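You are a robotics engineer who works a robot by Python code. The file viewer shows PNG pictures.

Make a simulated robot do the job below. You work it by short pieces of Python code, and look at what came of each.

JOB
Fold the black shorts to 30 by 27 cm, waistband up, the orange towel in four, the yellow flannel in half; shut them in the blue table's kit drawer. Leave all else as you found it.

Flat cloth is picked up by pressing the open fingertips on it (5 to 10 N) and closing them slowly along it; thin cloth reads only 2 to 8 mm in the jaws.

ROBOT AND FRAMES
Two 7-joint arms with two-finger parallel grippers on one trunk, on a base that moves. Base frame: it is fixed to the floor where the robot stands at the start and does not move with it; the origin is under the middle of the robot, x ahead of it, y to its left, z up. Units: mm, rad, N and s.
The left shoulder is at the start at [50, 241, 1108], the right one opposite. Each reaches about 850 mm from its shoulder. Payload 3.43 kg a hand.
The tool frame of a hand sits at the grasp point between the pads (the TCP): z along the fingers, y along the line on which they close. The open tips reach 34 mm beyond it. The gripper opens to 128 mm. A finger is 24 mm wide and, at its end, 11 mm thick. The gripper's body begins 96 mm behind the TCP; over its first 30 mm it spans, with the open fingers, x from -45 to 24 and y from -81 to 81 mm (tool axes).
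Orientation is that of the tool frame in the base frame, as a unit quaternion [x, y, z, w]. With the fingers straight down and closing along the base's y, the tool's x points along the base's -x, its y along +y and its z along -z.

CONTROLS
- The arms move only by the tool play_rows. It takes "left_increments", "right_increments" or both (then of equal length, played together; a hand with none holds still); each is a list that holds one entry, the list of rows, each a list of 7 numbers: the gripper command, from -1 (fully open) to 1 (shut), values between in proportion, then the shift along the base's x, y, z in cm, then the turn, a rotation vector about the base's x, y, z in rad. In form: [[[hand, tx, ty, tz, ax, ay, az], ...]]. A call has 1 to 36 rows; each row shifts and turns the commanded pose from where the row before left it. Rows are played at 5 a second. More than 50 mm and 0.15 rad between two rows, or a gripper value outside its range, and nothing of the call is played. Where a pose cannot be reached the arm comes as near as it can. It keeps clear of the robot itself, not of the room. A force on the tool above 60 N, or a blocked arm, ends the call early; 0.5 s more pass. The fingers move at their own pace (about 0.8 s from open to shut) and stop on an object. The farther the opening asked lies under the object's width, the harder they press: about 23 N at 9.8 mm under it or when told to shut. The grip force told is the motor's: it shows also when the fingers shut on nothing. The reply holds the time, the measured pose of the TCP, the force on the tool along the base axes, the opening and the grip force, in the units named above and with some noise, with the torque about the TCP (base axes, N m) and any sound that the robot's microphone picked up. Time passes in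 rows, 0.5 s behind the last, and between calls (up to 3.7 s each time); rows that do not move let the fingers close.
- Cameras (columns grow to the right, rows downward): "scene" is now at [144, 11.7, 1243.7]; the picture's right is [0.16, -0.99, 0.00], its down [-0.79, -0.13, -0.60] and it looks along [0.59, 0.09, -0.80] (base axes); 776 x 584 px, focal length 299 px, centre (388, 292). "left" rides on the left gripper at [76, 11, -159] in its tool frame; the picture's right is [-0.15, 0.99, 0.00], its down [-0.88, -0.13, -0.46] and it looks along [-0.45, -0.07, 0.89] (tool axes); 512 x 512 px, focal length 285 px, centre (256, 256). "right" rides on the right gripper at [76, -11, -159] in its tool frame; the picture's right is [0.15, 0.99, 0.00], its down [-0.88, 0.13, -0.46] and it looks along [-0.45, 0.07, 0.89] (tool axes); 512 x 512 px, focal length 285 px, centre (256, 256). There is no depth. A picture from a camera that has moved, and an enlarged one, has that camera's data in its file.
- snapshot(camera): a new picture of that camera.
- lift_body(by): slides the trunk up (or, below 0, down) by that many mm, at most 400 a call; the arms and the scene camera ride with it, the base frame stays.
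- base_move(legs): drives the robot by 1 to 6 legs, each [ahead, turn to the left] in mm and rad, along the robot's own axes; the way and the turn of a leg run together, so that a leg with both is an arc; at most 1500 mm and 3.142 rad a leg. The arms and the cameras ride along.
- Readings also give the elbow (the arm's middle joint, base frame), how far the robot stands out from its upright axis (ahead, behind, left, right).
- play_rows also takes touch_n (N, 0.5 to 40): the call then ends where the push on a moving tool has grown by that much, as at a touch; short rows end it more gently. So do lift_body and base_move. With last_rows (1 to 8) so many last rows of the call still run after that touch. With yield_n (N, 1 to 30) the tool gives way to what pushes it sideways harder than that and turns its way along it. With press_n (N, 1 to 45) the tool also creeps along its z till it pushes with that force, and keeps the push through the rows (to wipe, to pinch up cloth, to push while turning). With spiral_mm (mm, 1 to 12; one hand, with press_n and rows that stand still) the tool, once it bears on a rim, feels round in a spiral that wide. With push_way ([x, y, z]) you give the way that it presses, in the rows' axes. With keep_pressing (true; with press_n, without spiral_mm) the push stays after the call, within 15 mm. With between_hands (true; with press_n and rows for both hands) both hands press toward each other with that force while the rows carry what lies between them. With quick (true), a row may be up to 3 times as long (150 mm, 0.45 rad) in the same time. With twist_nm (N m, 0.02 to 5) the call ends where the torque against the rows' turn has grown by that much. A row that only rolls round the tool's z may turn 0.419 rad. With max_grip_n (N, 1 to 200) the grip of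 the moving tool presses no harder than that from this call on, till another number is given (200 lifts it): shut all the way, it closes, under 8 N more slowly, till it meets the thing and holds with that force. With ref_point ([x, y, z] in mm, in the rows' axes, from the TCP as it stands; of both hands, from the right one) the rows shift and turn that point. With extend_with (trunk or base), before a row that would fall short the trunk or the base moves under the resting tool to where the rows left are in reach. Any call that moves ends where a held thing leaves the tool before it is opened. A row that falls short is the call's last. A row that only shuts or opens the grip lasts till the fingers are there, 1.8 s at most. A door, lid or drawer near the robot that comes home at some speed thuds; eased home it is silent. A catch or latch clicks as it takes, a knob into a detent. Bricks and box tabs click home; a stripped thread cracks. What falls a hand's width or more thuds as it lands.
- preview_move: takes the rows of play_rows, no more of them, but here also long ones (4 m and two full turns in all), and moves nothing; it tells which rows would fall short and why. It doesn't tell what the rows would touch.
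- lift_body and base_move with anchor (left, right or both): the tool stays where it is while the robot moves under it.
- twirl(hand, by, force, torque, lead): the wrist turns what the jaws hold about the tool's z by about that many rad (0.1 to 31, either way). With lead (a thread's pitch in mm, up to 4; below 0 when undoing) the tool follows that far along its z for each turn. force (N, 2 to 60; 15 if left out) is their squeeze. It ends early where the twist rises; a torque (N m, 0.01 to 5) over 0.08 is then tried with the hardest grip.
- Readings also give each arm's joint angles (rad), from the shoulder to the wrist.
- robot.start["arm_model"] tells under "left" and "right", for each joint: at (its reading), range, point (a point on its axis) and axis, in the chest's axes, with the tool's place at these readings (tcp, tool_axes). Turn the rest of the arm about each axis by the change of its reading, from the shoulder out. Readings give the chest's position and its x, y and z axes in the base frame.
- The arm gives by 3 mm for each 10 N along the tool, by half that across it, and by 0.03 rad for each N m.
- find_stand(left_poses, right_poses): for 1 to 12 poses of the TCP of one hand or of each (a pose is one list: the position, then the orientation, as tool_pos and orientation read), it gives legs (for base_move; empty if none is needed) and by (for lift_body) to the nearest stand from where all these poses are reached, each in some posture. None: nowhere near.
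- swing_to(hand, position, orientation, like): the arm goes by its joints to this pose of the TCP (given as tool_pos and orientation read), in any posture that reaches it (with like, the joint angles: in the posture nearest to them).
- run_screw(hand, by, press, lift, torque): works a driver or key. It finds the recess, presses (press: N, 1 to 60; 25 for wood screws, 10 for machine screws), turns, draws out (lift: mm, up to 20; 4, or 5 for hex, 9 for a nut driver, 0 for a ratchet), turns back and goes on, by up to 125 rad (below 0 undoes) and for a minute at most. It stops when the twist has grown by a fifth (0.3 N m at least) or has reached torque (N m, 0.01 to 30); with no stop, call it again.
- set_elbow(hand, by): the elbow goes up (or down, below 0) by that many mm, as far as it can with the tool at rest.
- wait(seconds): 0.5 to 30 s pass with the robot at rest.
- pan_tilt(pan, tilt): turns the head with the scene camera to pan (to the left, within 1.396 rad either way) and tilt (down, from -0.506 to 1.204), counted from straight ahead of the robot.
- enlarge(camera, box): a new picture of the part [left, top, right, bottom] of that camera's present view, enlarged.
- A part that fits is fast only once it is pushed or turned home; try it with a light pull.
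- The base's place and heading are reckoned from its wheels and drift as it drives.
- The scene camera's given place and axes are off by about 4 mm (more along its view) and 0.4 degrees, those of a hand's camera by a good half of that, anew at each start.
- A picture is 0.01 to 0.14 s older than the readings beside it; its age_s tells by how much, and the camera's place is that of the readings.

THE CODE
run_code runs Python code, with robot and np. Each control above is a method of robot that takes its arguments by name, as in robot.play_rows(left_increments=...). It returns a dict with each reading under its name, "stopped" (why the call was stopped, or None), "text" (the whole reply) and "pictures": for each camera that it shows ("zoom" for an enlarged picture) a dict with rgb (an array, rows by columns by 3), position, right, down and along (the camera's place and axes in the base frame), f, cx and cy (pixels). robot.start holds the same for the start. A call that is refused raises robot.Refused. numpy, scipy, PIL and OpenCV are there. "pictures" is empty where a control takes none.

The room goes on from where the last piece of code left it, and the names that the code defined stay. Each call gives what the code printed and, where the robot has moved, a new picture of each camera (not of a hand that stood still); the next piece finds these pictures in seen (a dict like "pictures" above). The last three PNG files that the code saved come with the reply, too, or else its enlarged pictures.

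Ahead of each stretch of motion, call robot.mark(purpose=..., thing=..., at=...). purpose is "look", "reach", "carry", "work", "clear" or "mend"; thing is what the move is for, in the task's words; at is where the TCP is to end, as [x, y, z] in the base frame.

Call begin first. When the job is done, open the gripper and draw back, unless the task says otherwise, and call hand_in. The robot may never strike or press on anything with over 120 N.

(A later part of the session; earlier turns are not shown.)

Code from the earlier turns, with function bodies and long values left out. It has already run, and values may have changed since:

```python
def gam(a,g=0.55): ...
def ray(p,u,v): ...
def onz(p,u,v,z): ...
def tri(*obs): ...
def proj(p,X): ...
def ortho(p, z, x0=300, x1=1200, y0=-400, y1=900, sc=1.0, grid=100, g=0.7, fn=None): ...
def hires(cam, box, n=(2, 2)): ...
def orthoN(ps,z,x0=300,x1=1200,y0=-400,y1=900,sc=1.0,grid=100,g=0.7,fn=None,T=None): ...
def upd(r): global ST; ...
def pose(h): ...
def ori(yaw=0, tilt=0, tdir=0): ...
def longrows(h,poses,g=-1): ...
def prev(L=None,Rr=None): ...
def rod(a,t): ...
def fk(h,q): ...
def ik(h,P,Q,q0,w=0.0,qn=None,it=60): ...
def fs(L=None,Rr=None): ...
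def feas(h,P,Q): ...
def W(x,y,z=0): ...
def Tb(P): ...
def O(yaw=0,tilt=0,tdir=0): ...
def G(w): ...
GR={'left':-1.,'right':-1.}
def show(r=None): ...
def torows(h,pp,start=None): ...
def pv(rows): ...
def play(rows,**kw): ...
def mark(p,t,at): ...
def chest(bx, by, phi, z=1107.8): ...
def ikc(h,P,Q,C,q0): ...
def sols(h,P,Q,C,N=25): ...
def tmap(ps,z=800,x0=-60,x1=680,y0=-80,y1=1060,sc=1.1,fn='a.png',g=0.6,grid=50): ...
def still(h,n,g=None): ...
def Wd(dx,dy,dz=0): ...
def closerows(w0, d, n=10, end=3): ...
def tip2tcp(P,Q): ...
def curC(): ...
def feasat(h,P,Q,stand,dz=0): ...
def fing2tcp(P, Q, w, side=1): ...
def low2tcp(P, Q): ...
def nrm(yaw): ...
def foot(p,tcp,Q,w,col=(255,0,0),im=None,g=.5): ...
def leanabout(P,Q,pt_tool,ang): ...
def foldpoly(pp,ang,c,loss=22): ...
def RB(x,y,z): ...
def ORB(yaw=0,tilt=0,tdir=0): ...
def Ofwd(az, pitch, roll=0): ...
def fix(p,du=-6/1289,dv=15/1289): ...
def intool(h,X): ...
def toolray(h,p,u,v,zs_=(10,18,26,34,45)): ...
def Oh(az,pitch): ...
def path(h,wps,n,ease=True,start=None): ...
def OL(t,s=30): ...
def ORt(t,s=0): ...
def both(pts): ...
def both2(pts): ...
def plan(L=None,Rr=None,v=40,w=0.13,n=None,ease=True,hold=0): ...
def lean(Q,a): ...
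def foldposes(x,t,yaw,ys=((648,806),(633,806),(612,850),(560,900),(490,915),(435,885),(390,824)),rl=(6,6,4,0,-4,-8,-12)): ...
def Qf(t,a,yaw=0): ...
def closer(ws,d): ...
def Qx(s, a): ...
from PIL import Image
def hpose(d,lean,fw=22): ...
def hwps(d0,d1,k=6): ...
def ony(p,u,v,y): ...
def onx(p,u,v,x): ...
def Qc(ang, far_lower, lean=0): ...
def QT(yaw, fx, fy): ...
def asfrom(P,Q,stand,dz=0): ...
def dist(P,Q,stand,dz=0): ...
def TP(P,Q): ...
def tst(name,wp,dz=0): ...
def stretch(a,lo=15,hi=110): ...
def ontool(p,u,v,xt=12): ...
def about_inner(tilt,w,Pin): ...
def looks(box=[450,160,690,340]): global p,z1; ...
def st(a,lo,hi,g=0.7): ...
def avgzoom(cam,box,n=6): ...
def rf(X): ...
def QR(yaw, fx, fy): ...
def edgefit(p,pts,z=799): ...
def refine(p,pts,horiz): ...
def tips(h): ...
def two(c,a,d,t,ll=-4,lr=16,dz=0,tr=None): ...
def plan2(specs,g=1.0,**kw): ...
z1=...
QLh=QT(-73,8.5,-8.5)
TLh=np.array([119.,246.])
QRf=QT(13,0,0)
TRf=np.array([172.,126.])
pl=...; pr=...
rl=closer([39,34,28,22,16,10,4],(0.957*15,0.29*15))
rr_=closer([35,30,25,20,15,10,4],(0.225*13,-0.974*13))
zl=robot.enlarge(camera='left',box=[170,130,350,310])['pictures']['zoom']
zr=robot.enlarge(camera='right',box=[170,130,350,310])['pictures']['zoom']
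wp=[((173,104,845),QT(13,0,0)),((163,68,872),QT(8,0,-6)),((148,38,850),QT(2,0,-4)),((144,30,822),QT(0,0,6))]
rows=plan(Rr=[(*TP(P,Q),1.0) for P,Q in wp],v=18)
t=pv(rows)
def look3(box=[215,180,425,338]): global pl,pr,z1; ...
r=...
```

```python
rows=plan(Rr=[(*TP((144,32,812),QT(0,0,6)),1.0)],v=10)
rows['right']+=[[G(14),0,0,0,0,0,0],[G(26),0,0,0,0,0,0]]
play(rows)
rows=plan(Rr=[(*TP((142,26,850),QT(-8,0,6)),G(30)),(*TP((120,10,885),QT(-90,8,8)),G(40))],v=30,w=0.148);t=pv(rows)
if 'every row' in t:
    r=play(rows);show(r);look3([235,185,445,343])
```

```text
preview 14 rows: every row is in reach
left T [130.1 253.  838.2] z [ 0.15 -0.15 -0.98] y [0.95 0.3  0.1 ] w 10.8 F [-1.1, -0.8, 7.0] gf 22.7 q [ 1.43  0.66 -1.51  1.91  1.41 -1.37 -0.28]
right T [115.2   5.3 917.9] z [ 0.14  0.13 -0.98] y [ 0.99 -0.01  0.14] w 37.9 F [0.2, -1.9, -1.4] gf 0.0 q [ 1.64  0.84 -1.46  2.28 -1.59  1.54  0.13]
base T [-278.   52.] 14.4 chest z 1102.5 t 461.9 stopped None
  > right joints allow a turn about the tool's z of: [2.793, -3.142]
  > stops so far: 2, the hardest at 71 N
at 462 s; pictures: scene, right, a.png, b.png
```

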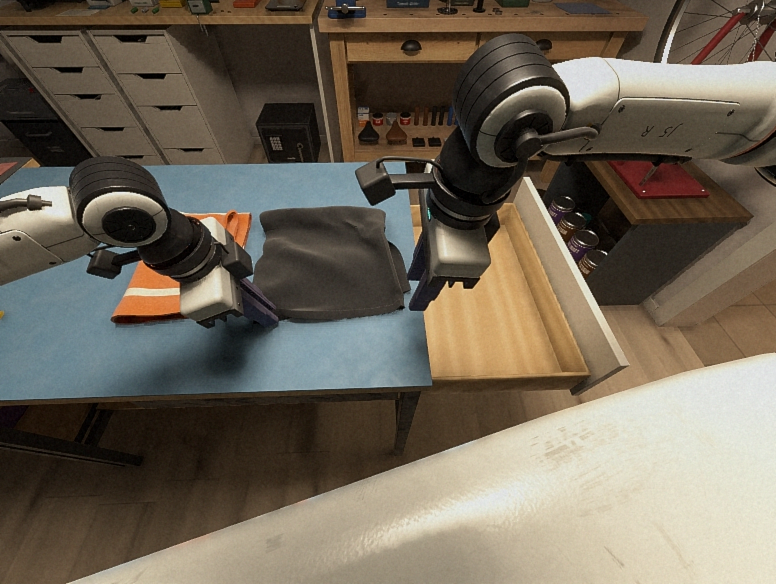

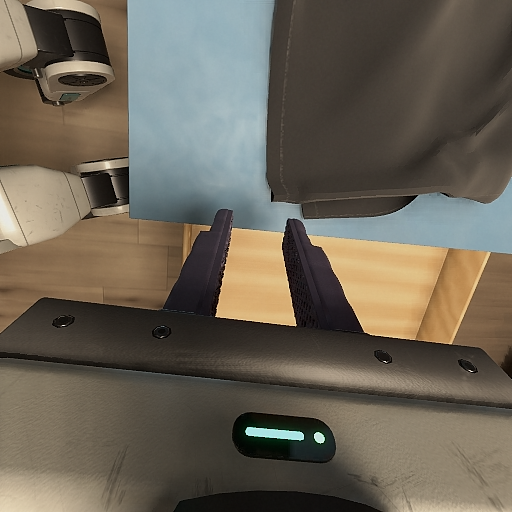

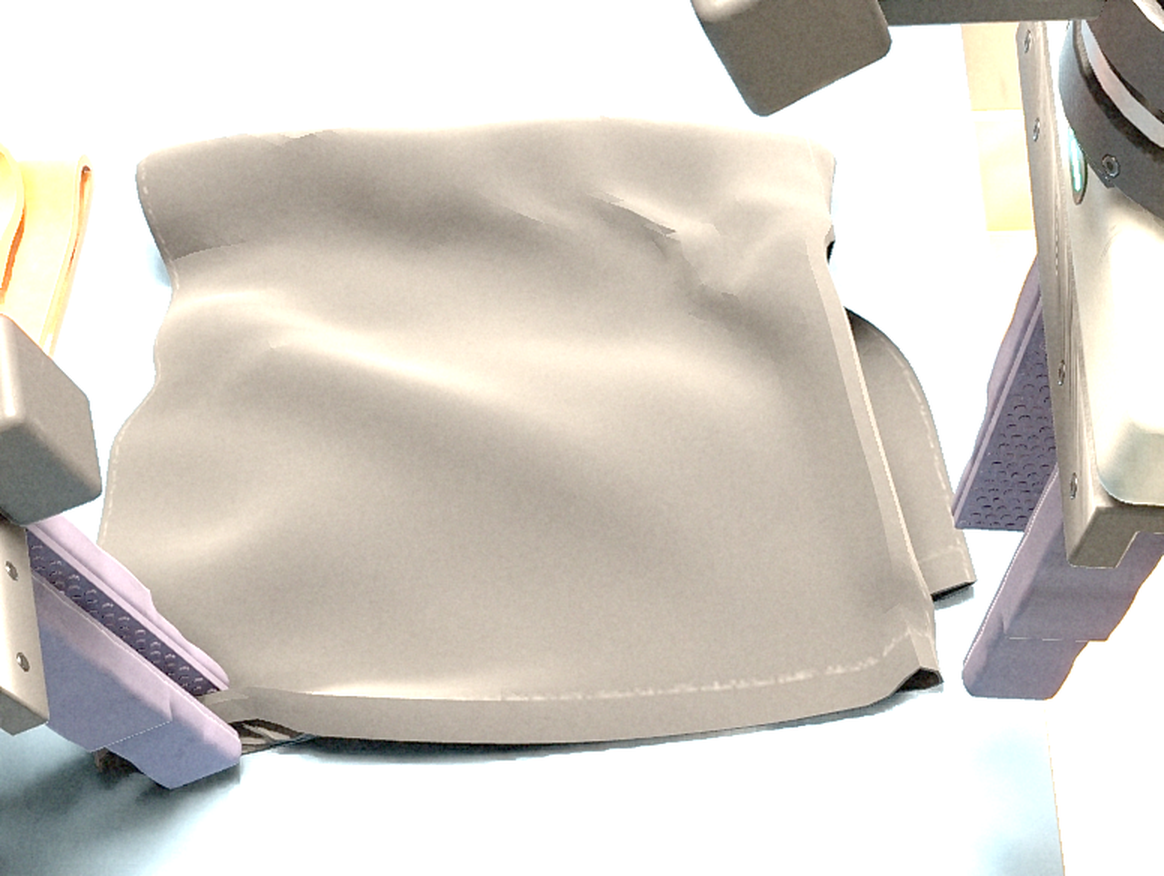

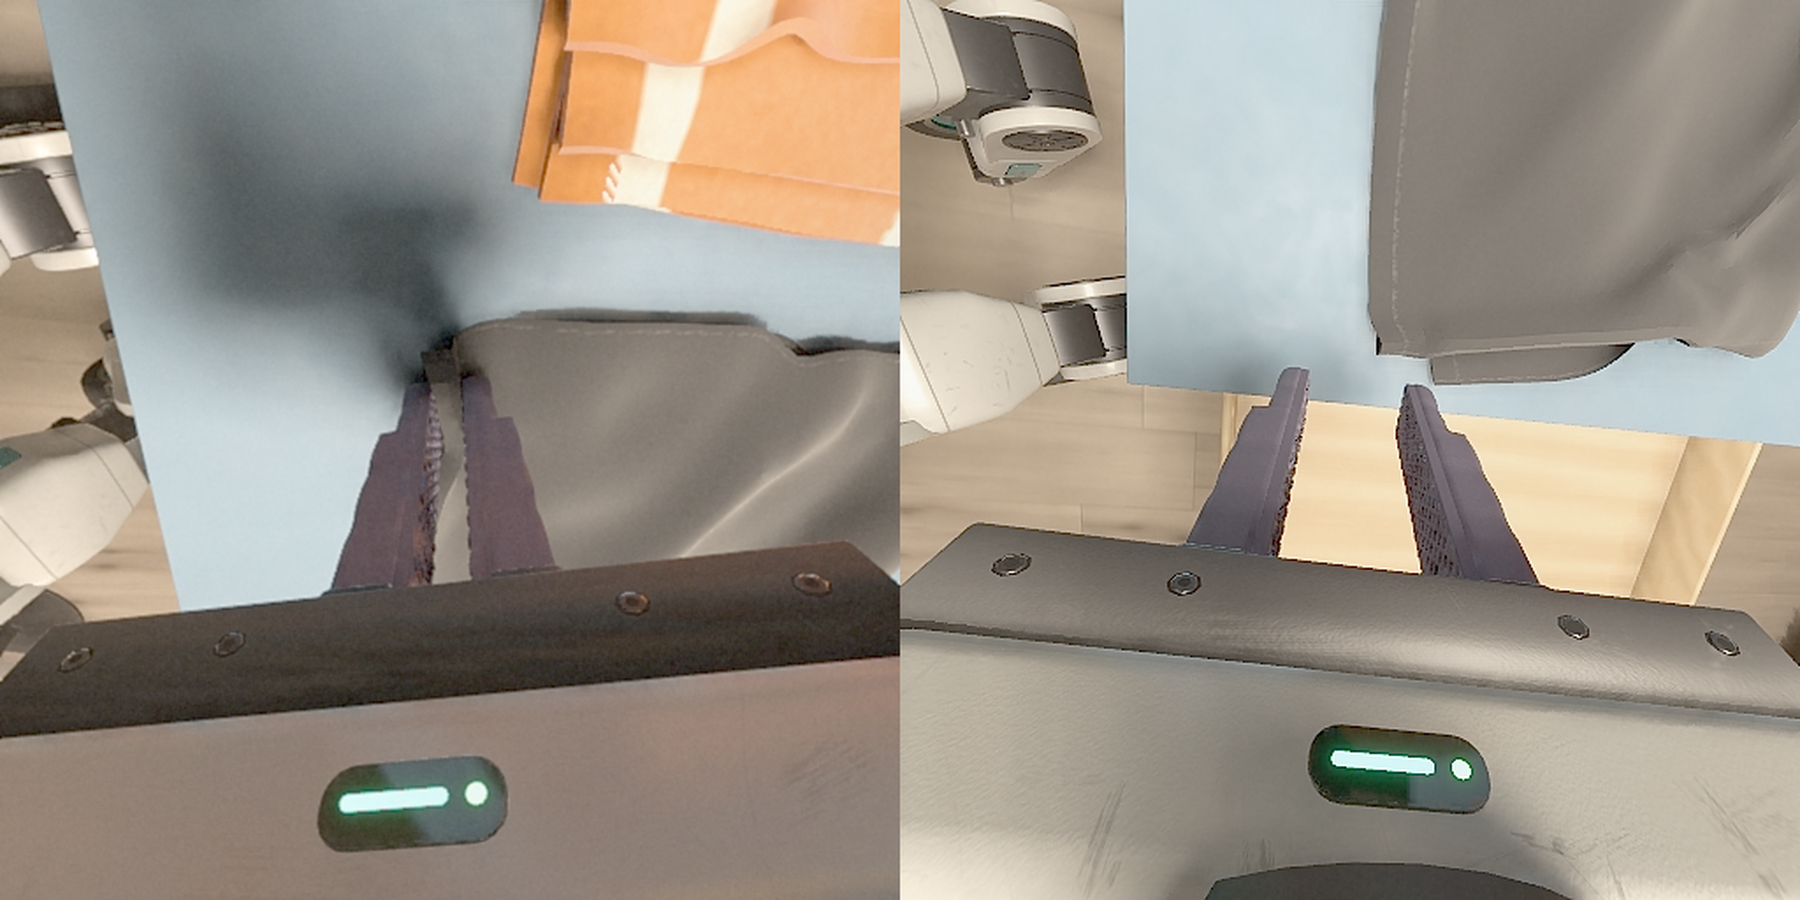

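```python
z1f=fix(z1);k1=776/1164;k2=512/900
pts={'upper corner':((941,682),(478,353)),'lower corner':((974,582),(535,385)),'lower hidden':((848,308),(733,345)),'crease L':((835,160),(860,356))}
for n,(a,b) in pts.items():
    X,e=tri((z1f,a[0]*k1,a[1]*k1),(pr,b[0]*k2,b[1]*k2));print(n,Tb(X).round(),e)
print('lower edge',[Tb(onz(pr,u*k2,v*k2,803)).round()[:2] for u,v in ((535,385),(600,382),(660,378),(710,365))])
print('upper edge',[Tb(onz(pr,u*k2,v*k2,812)).round()[:2] for u,v in ((480,353),(530,357),(600,352),(700,343))])
print('upper hem',[Tb(onz(pr,u*k2,v*k2,805)).round()[:2] for u,v in ((470,320),(469,250),(472,150),(483,10))])
print('table edge',[Tb(onz(pr,u*k2,v*k2,799)).round()[:2] for u,v in ((230,383),(600,412))])
tmap([fix(dict(z1,rgb=z1['rgb'].astype(np.uint8)))],z=812,x0=60,x1=460,y0=-40,y1=380,sc=2.4,fn='a.png',g=0.5)
```

```text
upper corner [149.  21. 799.] [np.float64(0.4), np.float64(0.4)]
lower corner [185.   7. 803.] [np.float64(0.9), np.float64(0.9)]
lower hidden [283.  44. 832.] [np.float64(0.2), np.float64(0.2)]
crease L [425.  44. 780.] [np.float64(1.0), np.float64(1.0)]
lower edge [array([185.,   6.]), array([225.,  12.]), array([264.,  18.]), array([295.,  29.])]
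upper edge [array([147.,  22.]), array([176.,  23.]), array([216.,  30.]), array([277.,  42.])]
upper hem [array([140.,  38.]), array([134.,  74.]), array([129., 119.]), array([126., 175.])]
table edge [array([ 14., -11.]), array([232.,  -8.])]
at 462 s; pictures: a.png
```

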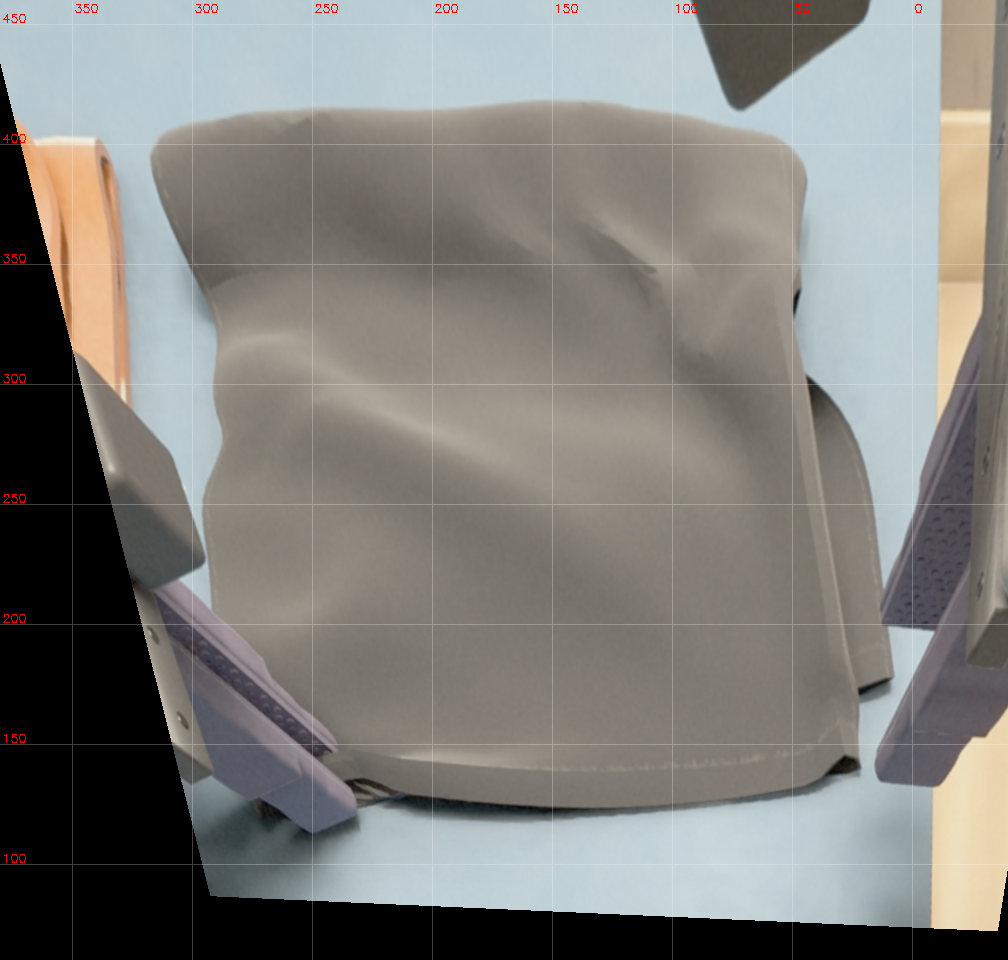

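```python
Qs_=QT(-88,0,-6)
rows=plan(Rr=[(*TP((190,6,840),Qs_),G(14)),(*TP((207,9,812),Qs_),G(12))],v=26)
t=pv(rows)
if 'every row' in t:
    r=play(rows)
    r=play({'right':still('right',4)},press_n=5);print(tips('right'))
    d=Wd(-44,0)/10/6
    r=play({'right':[[GR['right'],float(d[0]),float(d[1]),0,0,0,0]]*6},press_n=5);print(tips('right'))
    QRh=QT(-84,6,0)
    r=play(plan(Rr=[(*TP((163,10,830),Qs_),G(24)),(*TP((150,36,850),QRh),G(42))],v=22));show(r);look3([235,185,445,343])
```

```text
preview 6 rows: every row is in reach
[[212.9, 8.4, 804.2], [200.9, 8.0, 804.2]]
[[170.2, 9.2, 803.3], [158.7, 8.8, 803.2]]
left T [130.2 253.  838.1] z [ 0.15 -0.15 -0.98] y [0.95 0.3  0.1 ] w 10.8 F [-0.8, -0.8, 7.0] gf 22.8 q [ 1.43  0.66 -1.51  1.91  1.41 -1.37 -0.28]
right T [145.2  35.1 881.4] z [ 0.1 -0.  -1. ] y [0.99 0.11 0.1 ] w 42.2 F [0.1, -1.1, -1.9] gf 0.1 q [ 1.58  0.63 -1.53  2.03 -1.64  1.62 -0.03]
base T [-278.   52.] 14.4 chest z 1102.5 t 467.9 stopped None
  > right joints allow a turn about the tool's z of: [2.967, -2.967]
  > stops so far: 2, the hardest at 71 N
at 468 s; pictures: scene, right, a.png, b.png
```

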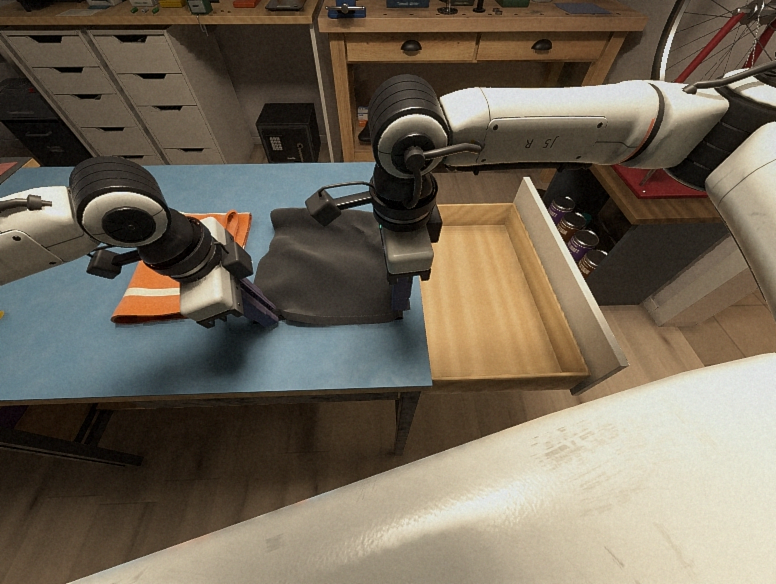

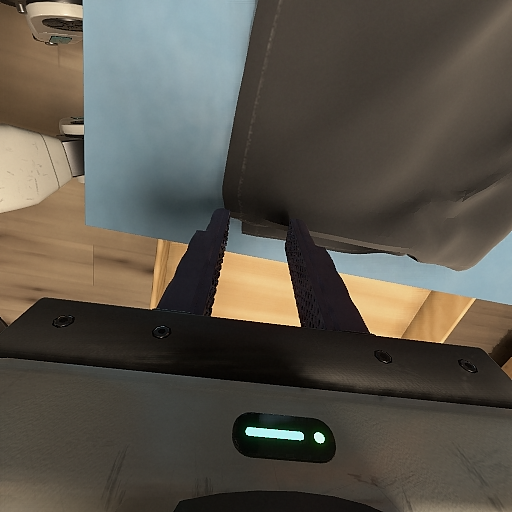

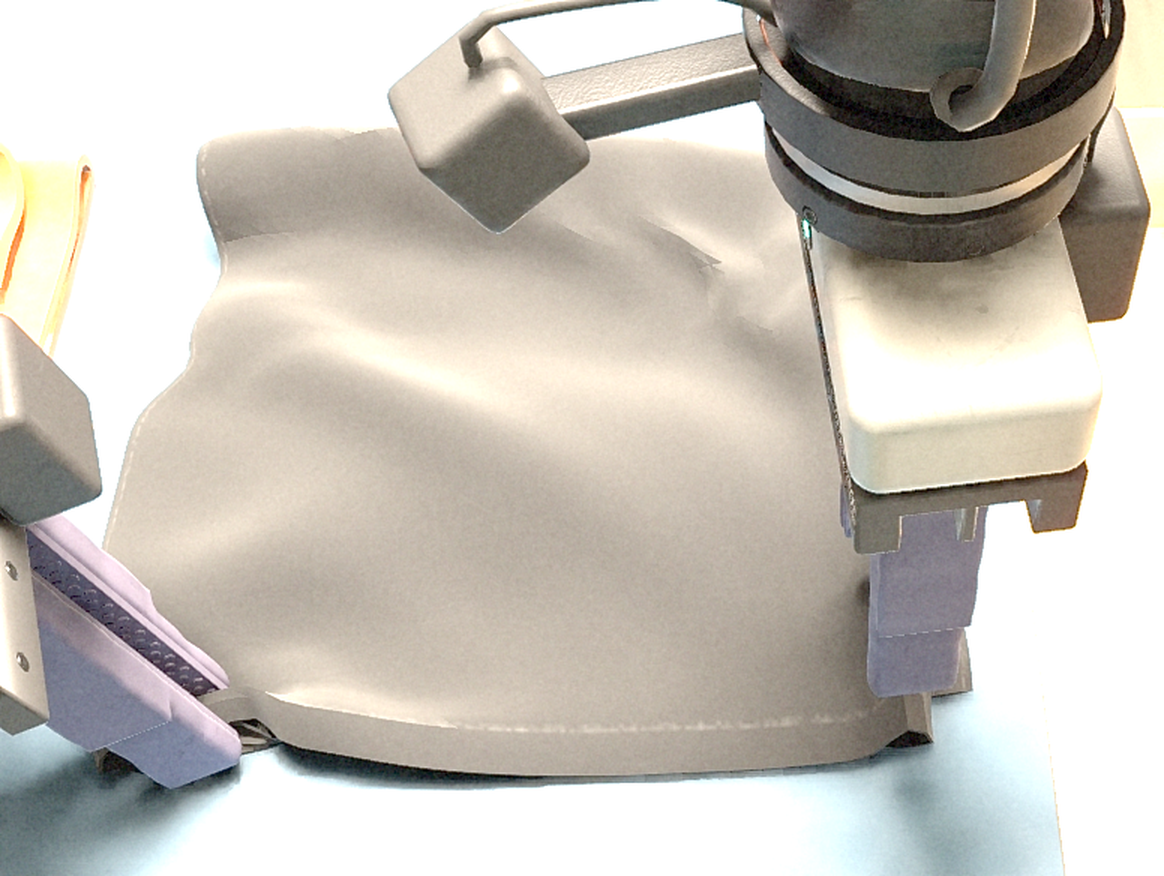

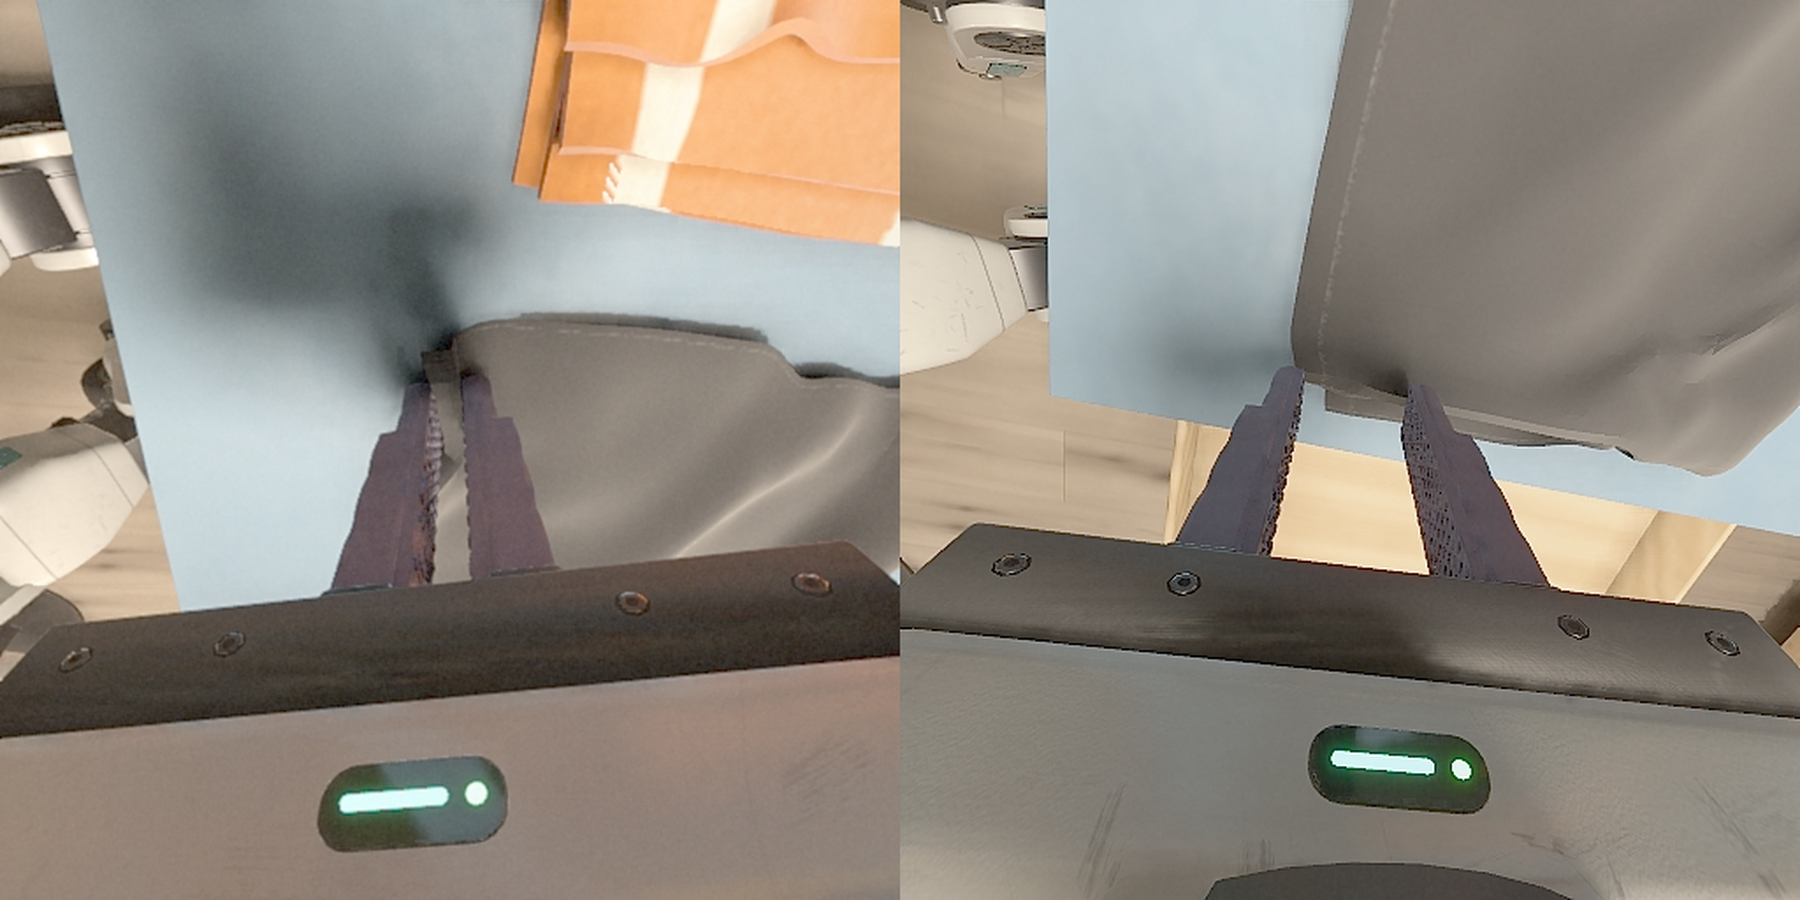

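```python
uh=np.array([Tb(onz(pr,u*k2,v*k2,806))[:2] for u,v in ((393,345),(393,300),(405,200),(425,100))]);print('upper hem',uh.round().tolist())
lc_=Tb(onz(pr,426*k2,410*k2,803));print('lower corner',lc_.round())
xe=np.interp(47,uh[:,1],uh[:,0]);TRh=np.array([xe+19,46.]);print(TRh)
QRh=QT(-88,6,0)
r=play(plan(Rr=[(*TP((*TRh,812),QRh),G(50))],v=15))
r=play({'right':still('right',5)},press_n=8);print(tips('right'))
r=play({'right':closer([49,44,38,32,26,20,14,8,3],(19,0))},press_n=8);show(r);print(tips('left'),tips('right'))
zr=robot.enlarge(camera='right',box=[170,130,350,310])['pictures']['zoom'];Image.fromarray(gam(zr['rgb'],.5)).save('a.png')
```

```text
upper hem [[123.0, 42.0], [119.0, 62.0], [115.0, 103.0], [115.0, 139.0]]
lower corner [146.  12. 803.]
[140.78695202  46.        ]
[[164.4, 46.3, 805.7], [116.7, 44.4, 801.1]]
left T [129.9 253.1 838.3] z [ 0.15 -0.15 -0.98] y [0.95 0.3  0.1 ] w 10.8 F [-0.2, -0.6, 5.6] gf 23.2 q [ 1.43  0.66 -1.52  1.91  1.41 -1.37 -0.28]
right T [157.3  46.8 838.8] z [ 0.1   0.   -0.99] y [0.99 0.04 0.1 ] w 7.9 F [-5.0, -2.9, 7.8] gf 11.7 q [ 1.5   0.59 -1.59  1.97 -1.75  1.55  0.02]
base T [-278.   52.] 14.4 chest z 1102.5 t 473.6 stopped None
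  > right joints allow a turn about the tool's z of: [2.967, -2.967]
  > stops so far: 2, the hardest at 71 N
[[140.2, 249.7, 805.6], [129.9, 246.4, 804.5]] [[164.7, 47.1, 805.4], [156.9, 46.8, 804.6]]
at 474 s; pictures: scene, right, a.png
```

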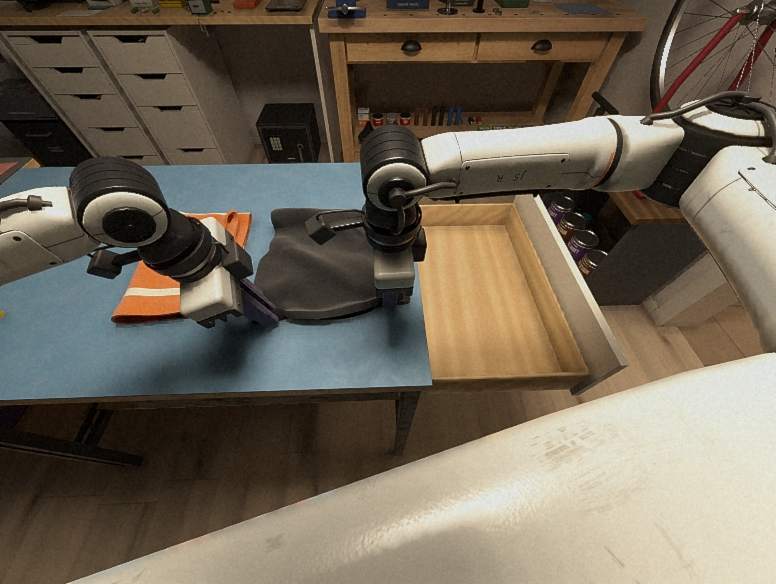

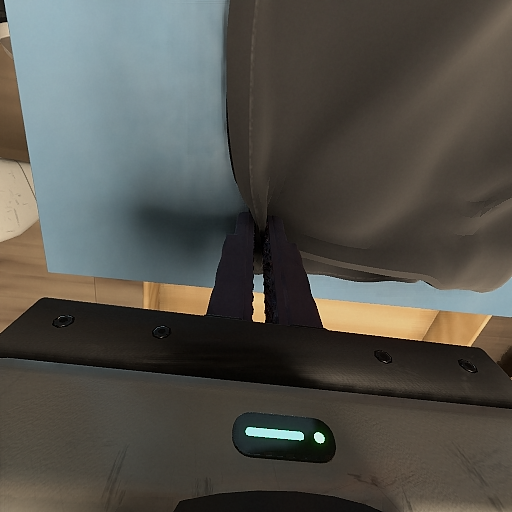

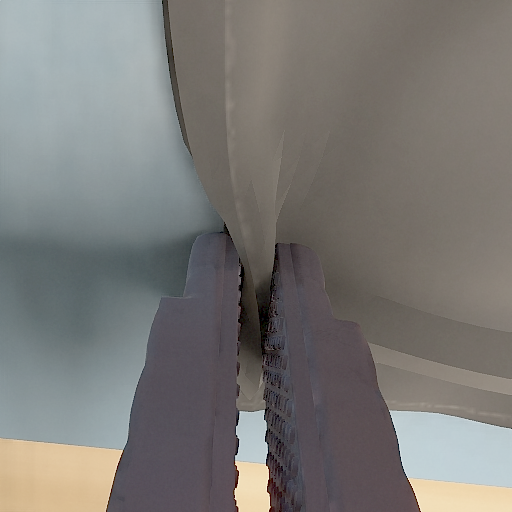

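```python
o=dict(ll=-8,lr=0)
rows=plan2([((165,149,880),7,203,8,o),((225,152,965),7,204,12,o),((315,157,1020),7,205,17,o)],v=26)
t=pv(rows)
if 'every row' in t:
    r=play(rows);show(r);look3([190,90,470,340])
```

```text
preview 15 rows: every row is in reach
left T [ 291.9  262.8 1049. ] z [ 0.3  -0.09 -0.95] y [0.95 0.14 0.29] w 10.3 F [-2.2, 2.1, 1.1] gf 23.0 q [ 1.78  0.28 -1.35  1.12  1.54 -1.61 -0.84]
right T [ 318.5   53.9 1047.6] z [ 0.29  0.02 -0.96] y [0.95 0.12 0.29] w 4.8 F [0.1, 1.2, -4.1] gf 4.4 q [ 1.83  0.45 -1.42  1.35 -1.66  1.74 -0.55]
base T [-278.   52.] 14.4 chest z 1102.1 t 477.5 stopped None
  > left joints allow a turn about the tool's z of: [2.094, -3.84]
  > right joints allow a turn about the tool's z of: [3.491, -2.443]
  > stops so far: 2, the hardest at 71 N
at 478 s; pictures: scene, right, left, a.png, b.png
```

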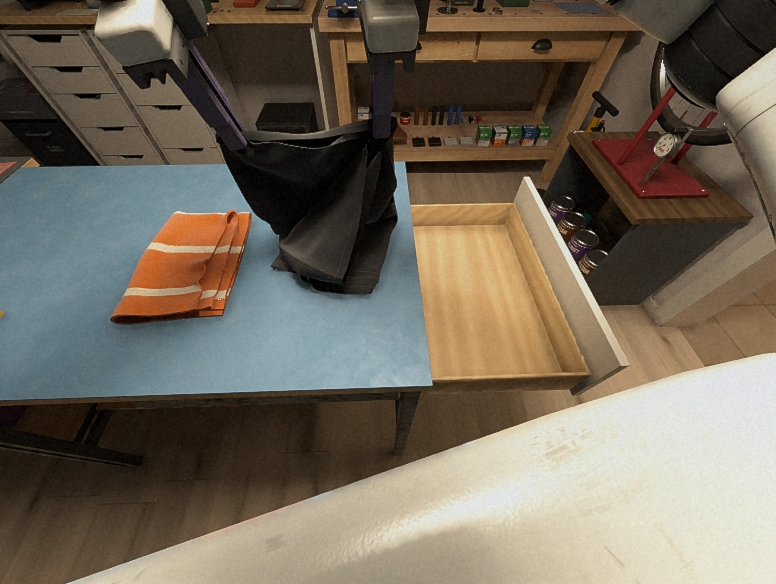

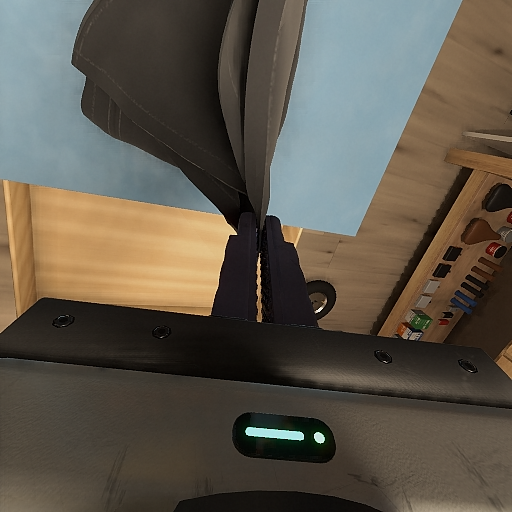

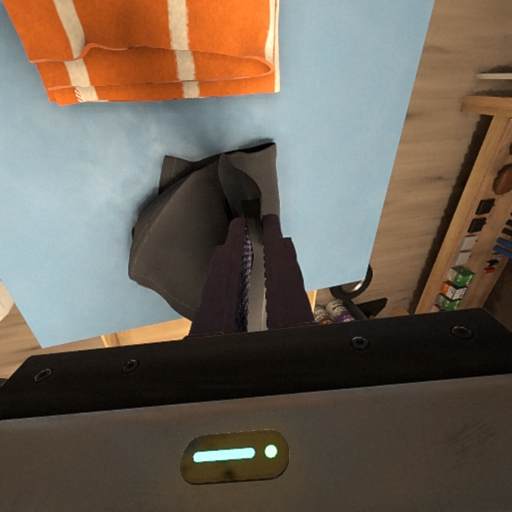

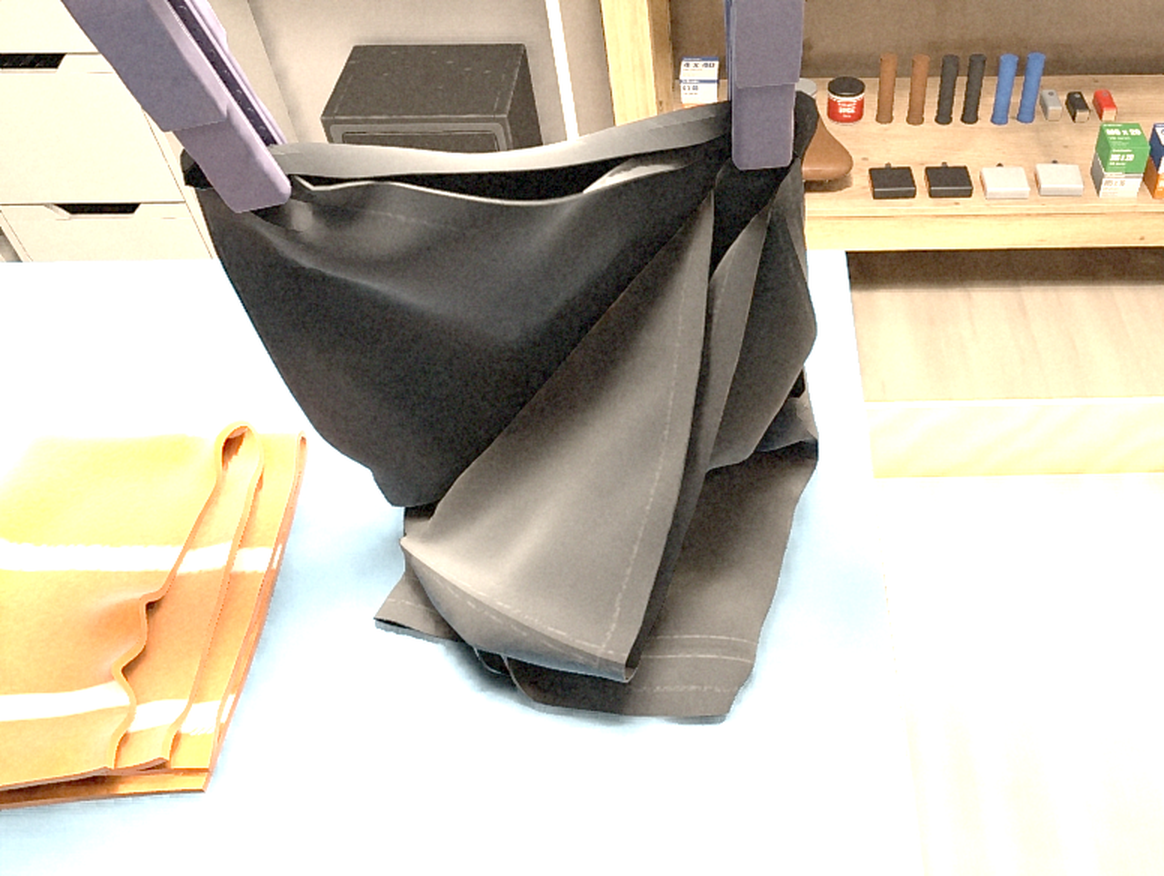

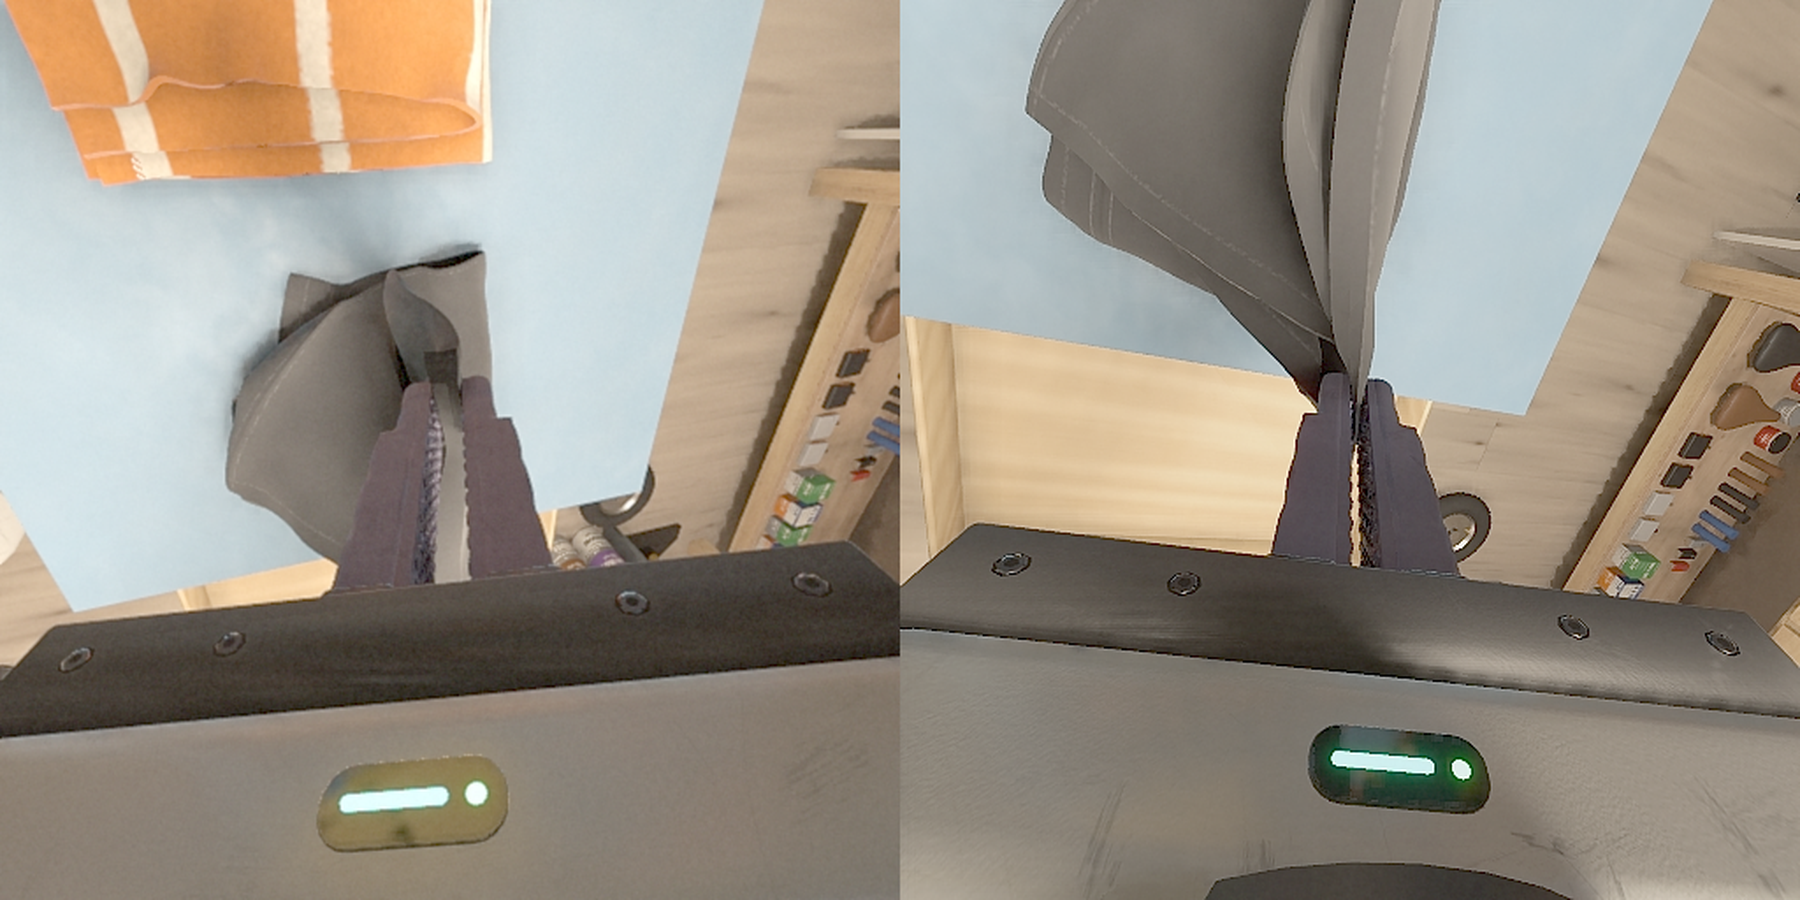

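```python
import inspect
print(GR)
look3([150,120,630,480])
```

```text
{'left': 1.0, 'right': 1.0}
at 478 s; pictures: a.png, b.png
```

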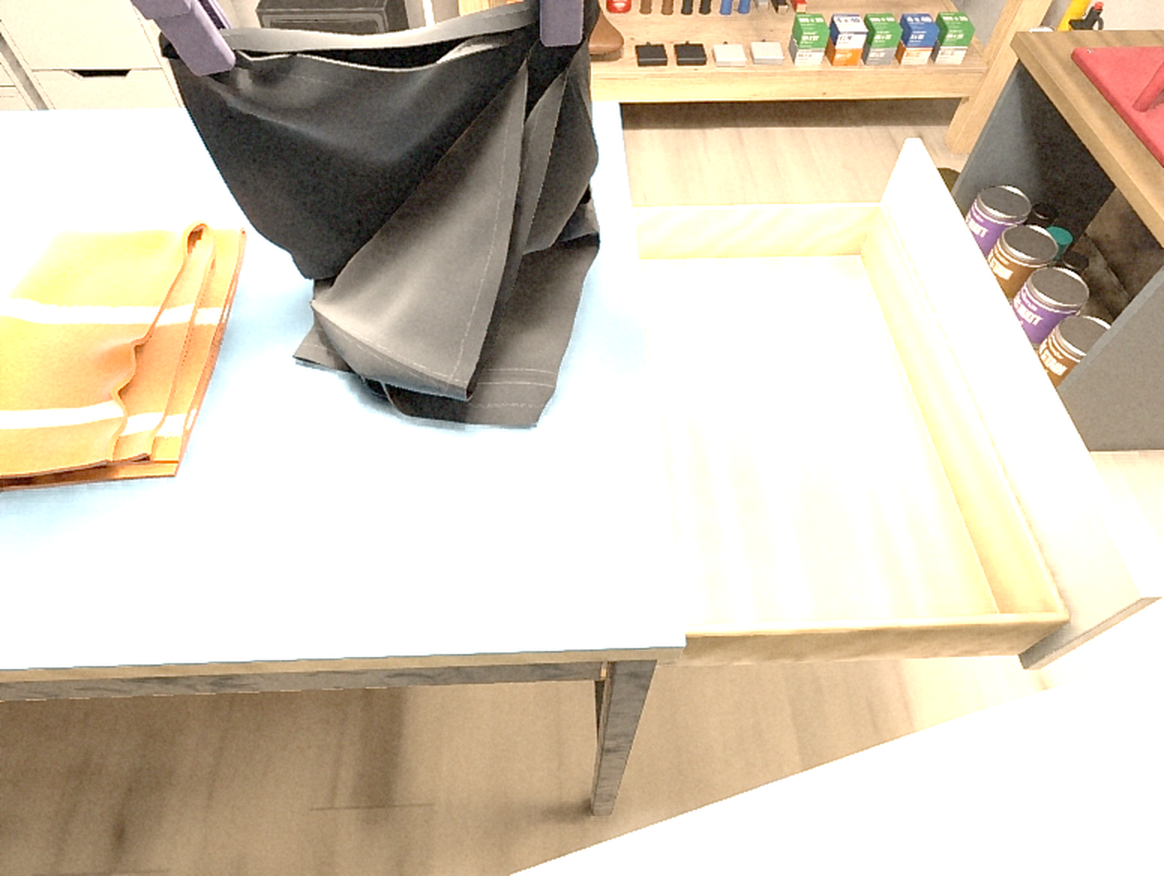

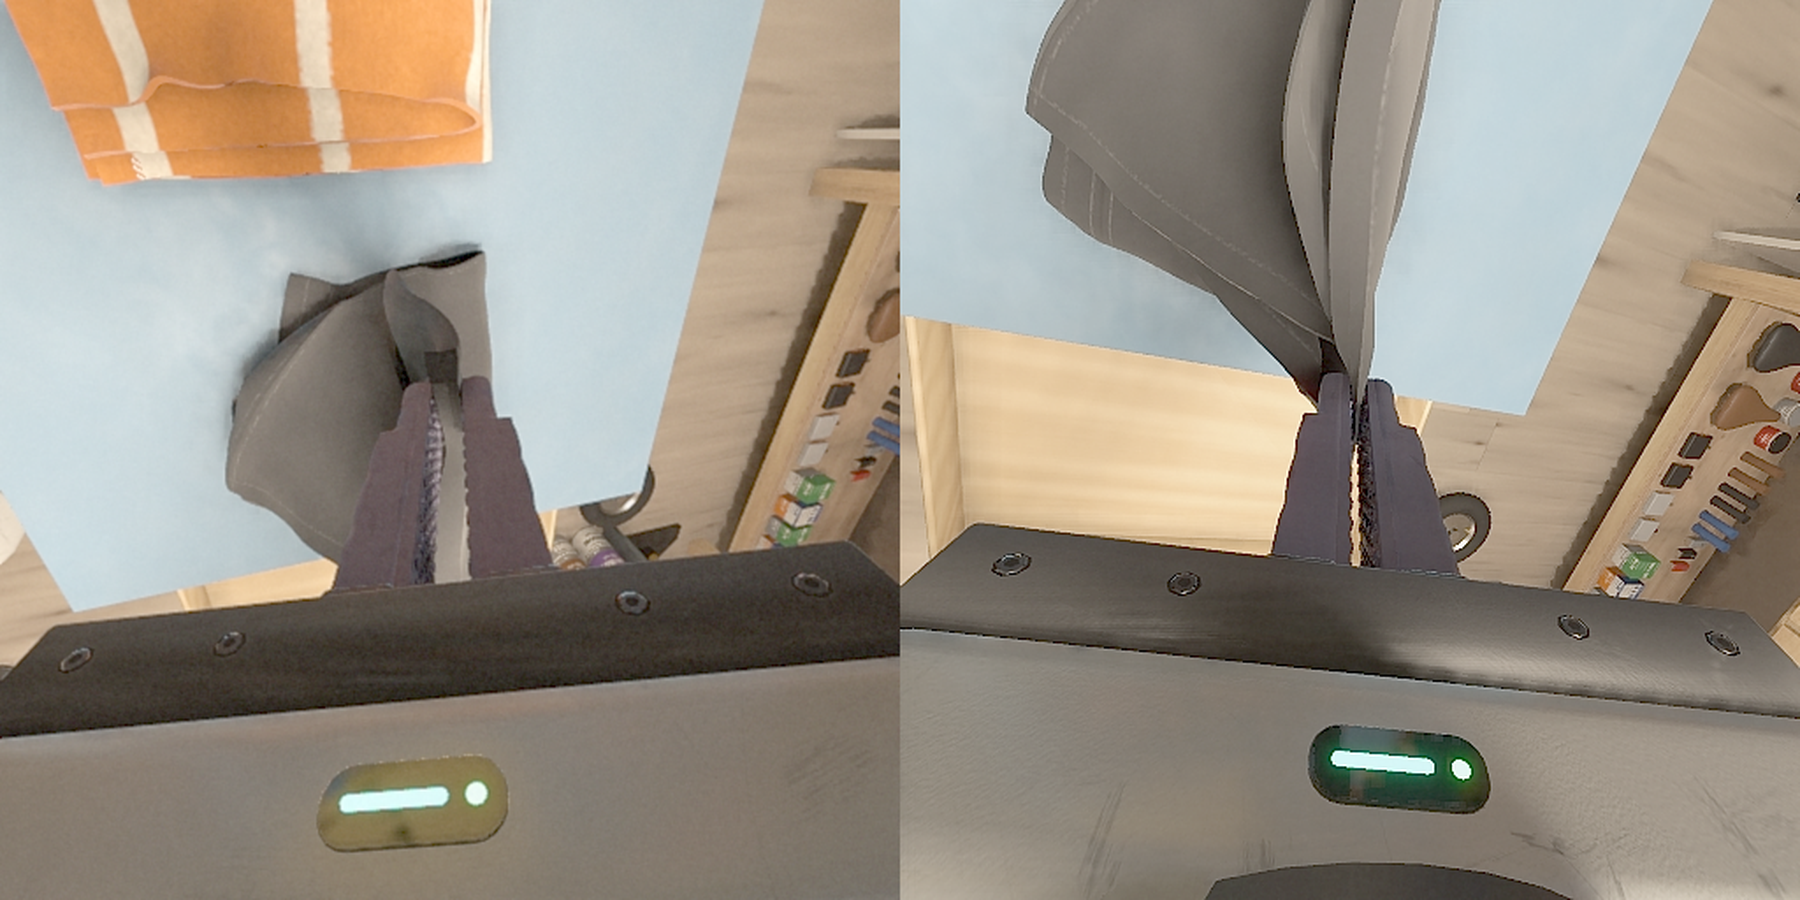

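```python
r=upd(robot.wait(seconds=0.5));print(r['text']);show()
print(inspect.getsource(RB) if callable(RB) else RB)
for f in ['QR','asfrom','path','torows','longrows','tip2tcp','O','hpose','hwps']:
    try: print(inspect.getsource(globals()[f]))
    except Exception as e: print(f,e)
p=robot.snapshot(camera='scene')['pictures']['scene'];Image.fromarray(gam(p['rgb'],.6)).resize((1164,876),Image.LANCZOS).save('a.png')
```

```text
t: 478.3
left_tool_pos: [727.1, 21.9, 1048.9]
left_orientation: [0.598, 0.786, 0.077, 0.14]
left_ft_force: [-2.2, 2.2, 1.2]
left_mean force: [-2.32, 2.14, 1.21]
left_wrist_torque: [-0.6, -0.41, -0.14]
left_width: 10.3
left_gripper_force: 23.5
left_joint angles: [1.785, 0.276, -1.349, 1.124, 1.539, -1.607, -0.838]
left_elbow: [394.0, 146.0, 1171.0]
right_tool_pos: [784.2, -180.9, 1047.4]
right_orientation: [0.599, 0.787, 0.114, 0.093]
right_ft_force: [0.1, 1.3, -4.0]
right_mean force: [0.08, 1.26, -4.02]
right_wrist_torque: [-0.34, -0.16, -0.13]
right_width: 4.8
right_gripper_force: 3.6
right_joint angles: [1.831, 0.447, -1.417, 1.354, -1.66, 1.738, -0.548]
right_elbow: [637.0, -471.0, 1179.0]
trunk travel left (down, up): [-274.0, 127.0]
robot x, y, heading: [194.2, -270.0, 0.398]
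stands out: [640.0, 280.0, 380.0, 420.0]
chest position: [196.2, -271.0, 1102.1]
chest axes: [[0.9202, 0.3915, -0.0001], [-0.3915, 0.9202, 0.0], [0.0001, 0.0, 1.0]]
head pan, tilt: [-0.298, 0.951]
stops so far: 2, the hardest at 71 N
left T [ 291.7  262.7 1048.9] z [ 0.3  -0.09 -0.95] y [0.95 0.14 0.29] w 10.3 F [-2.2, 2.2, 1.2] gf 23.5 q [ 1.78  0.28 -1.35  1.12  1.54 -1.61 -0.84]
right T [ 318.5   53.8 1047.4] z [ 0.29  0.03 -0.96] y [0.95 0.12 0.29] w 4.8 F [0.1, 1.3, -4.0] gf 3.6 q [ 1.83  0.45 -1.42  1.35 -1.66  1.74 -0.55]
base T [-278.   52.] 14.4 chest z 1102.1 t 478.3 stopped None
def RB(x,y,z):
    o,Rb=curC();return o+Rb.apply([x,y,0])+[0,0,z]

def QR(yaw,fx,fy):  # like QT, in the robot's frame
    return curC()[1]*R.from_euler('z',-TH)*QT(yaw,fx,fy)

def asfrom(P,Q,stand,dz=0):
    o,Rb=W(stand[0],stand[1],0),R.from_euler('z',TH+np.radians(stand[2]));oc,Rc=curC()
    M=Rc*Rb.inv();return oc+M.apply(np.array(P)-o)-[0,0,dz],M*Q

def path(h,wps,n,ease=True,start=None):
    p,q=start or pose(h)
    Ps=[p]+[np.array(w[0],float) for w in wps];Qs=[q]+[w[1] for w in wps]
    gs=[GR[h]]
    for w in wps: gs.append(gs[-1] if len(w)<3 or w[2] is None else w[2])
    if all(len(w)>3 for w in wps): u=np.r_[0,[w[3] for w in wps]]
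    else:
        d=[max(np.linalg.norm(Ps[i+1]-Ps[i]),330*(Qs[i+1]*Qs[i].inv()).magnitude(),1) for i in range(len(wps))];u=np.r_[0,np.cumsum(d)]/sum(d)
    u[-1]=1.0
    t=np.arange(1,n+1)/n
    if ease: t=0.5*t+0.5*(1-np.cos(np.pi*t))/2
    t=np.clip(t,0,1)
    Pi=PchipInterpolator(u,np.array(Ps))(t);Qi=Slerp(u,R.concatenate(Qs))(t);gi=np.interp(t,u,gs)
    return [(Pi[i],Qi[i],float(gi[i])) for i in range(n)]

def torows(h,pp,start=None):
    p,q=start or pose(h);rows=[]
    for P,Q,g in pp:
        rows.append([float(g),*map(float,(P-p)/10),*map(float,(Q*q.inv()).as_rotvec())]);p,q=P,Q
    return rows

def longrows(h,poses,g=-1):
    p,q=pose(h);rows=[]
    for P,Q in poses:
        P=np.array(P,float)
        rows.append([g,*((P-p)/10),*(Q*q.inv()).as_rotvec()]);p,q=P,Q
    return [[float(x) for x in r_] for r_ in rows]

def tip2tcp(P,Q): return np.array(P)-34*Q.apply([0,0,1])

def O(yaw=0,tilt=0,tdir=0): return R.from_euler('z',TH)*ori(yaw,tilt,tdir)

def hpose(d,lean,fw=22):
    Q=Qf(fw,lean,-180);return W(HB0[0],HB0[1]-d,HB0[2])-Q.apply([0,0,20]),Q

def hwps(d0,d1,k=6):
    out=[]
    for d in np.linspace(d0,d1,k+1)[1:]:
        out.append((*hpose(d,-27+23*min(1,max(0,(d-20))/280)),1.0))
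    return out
at 478 s; pictures: scene, a.png
```

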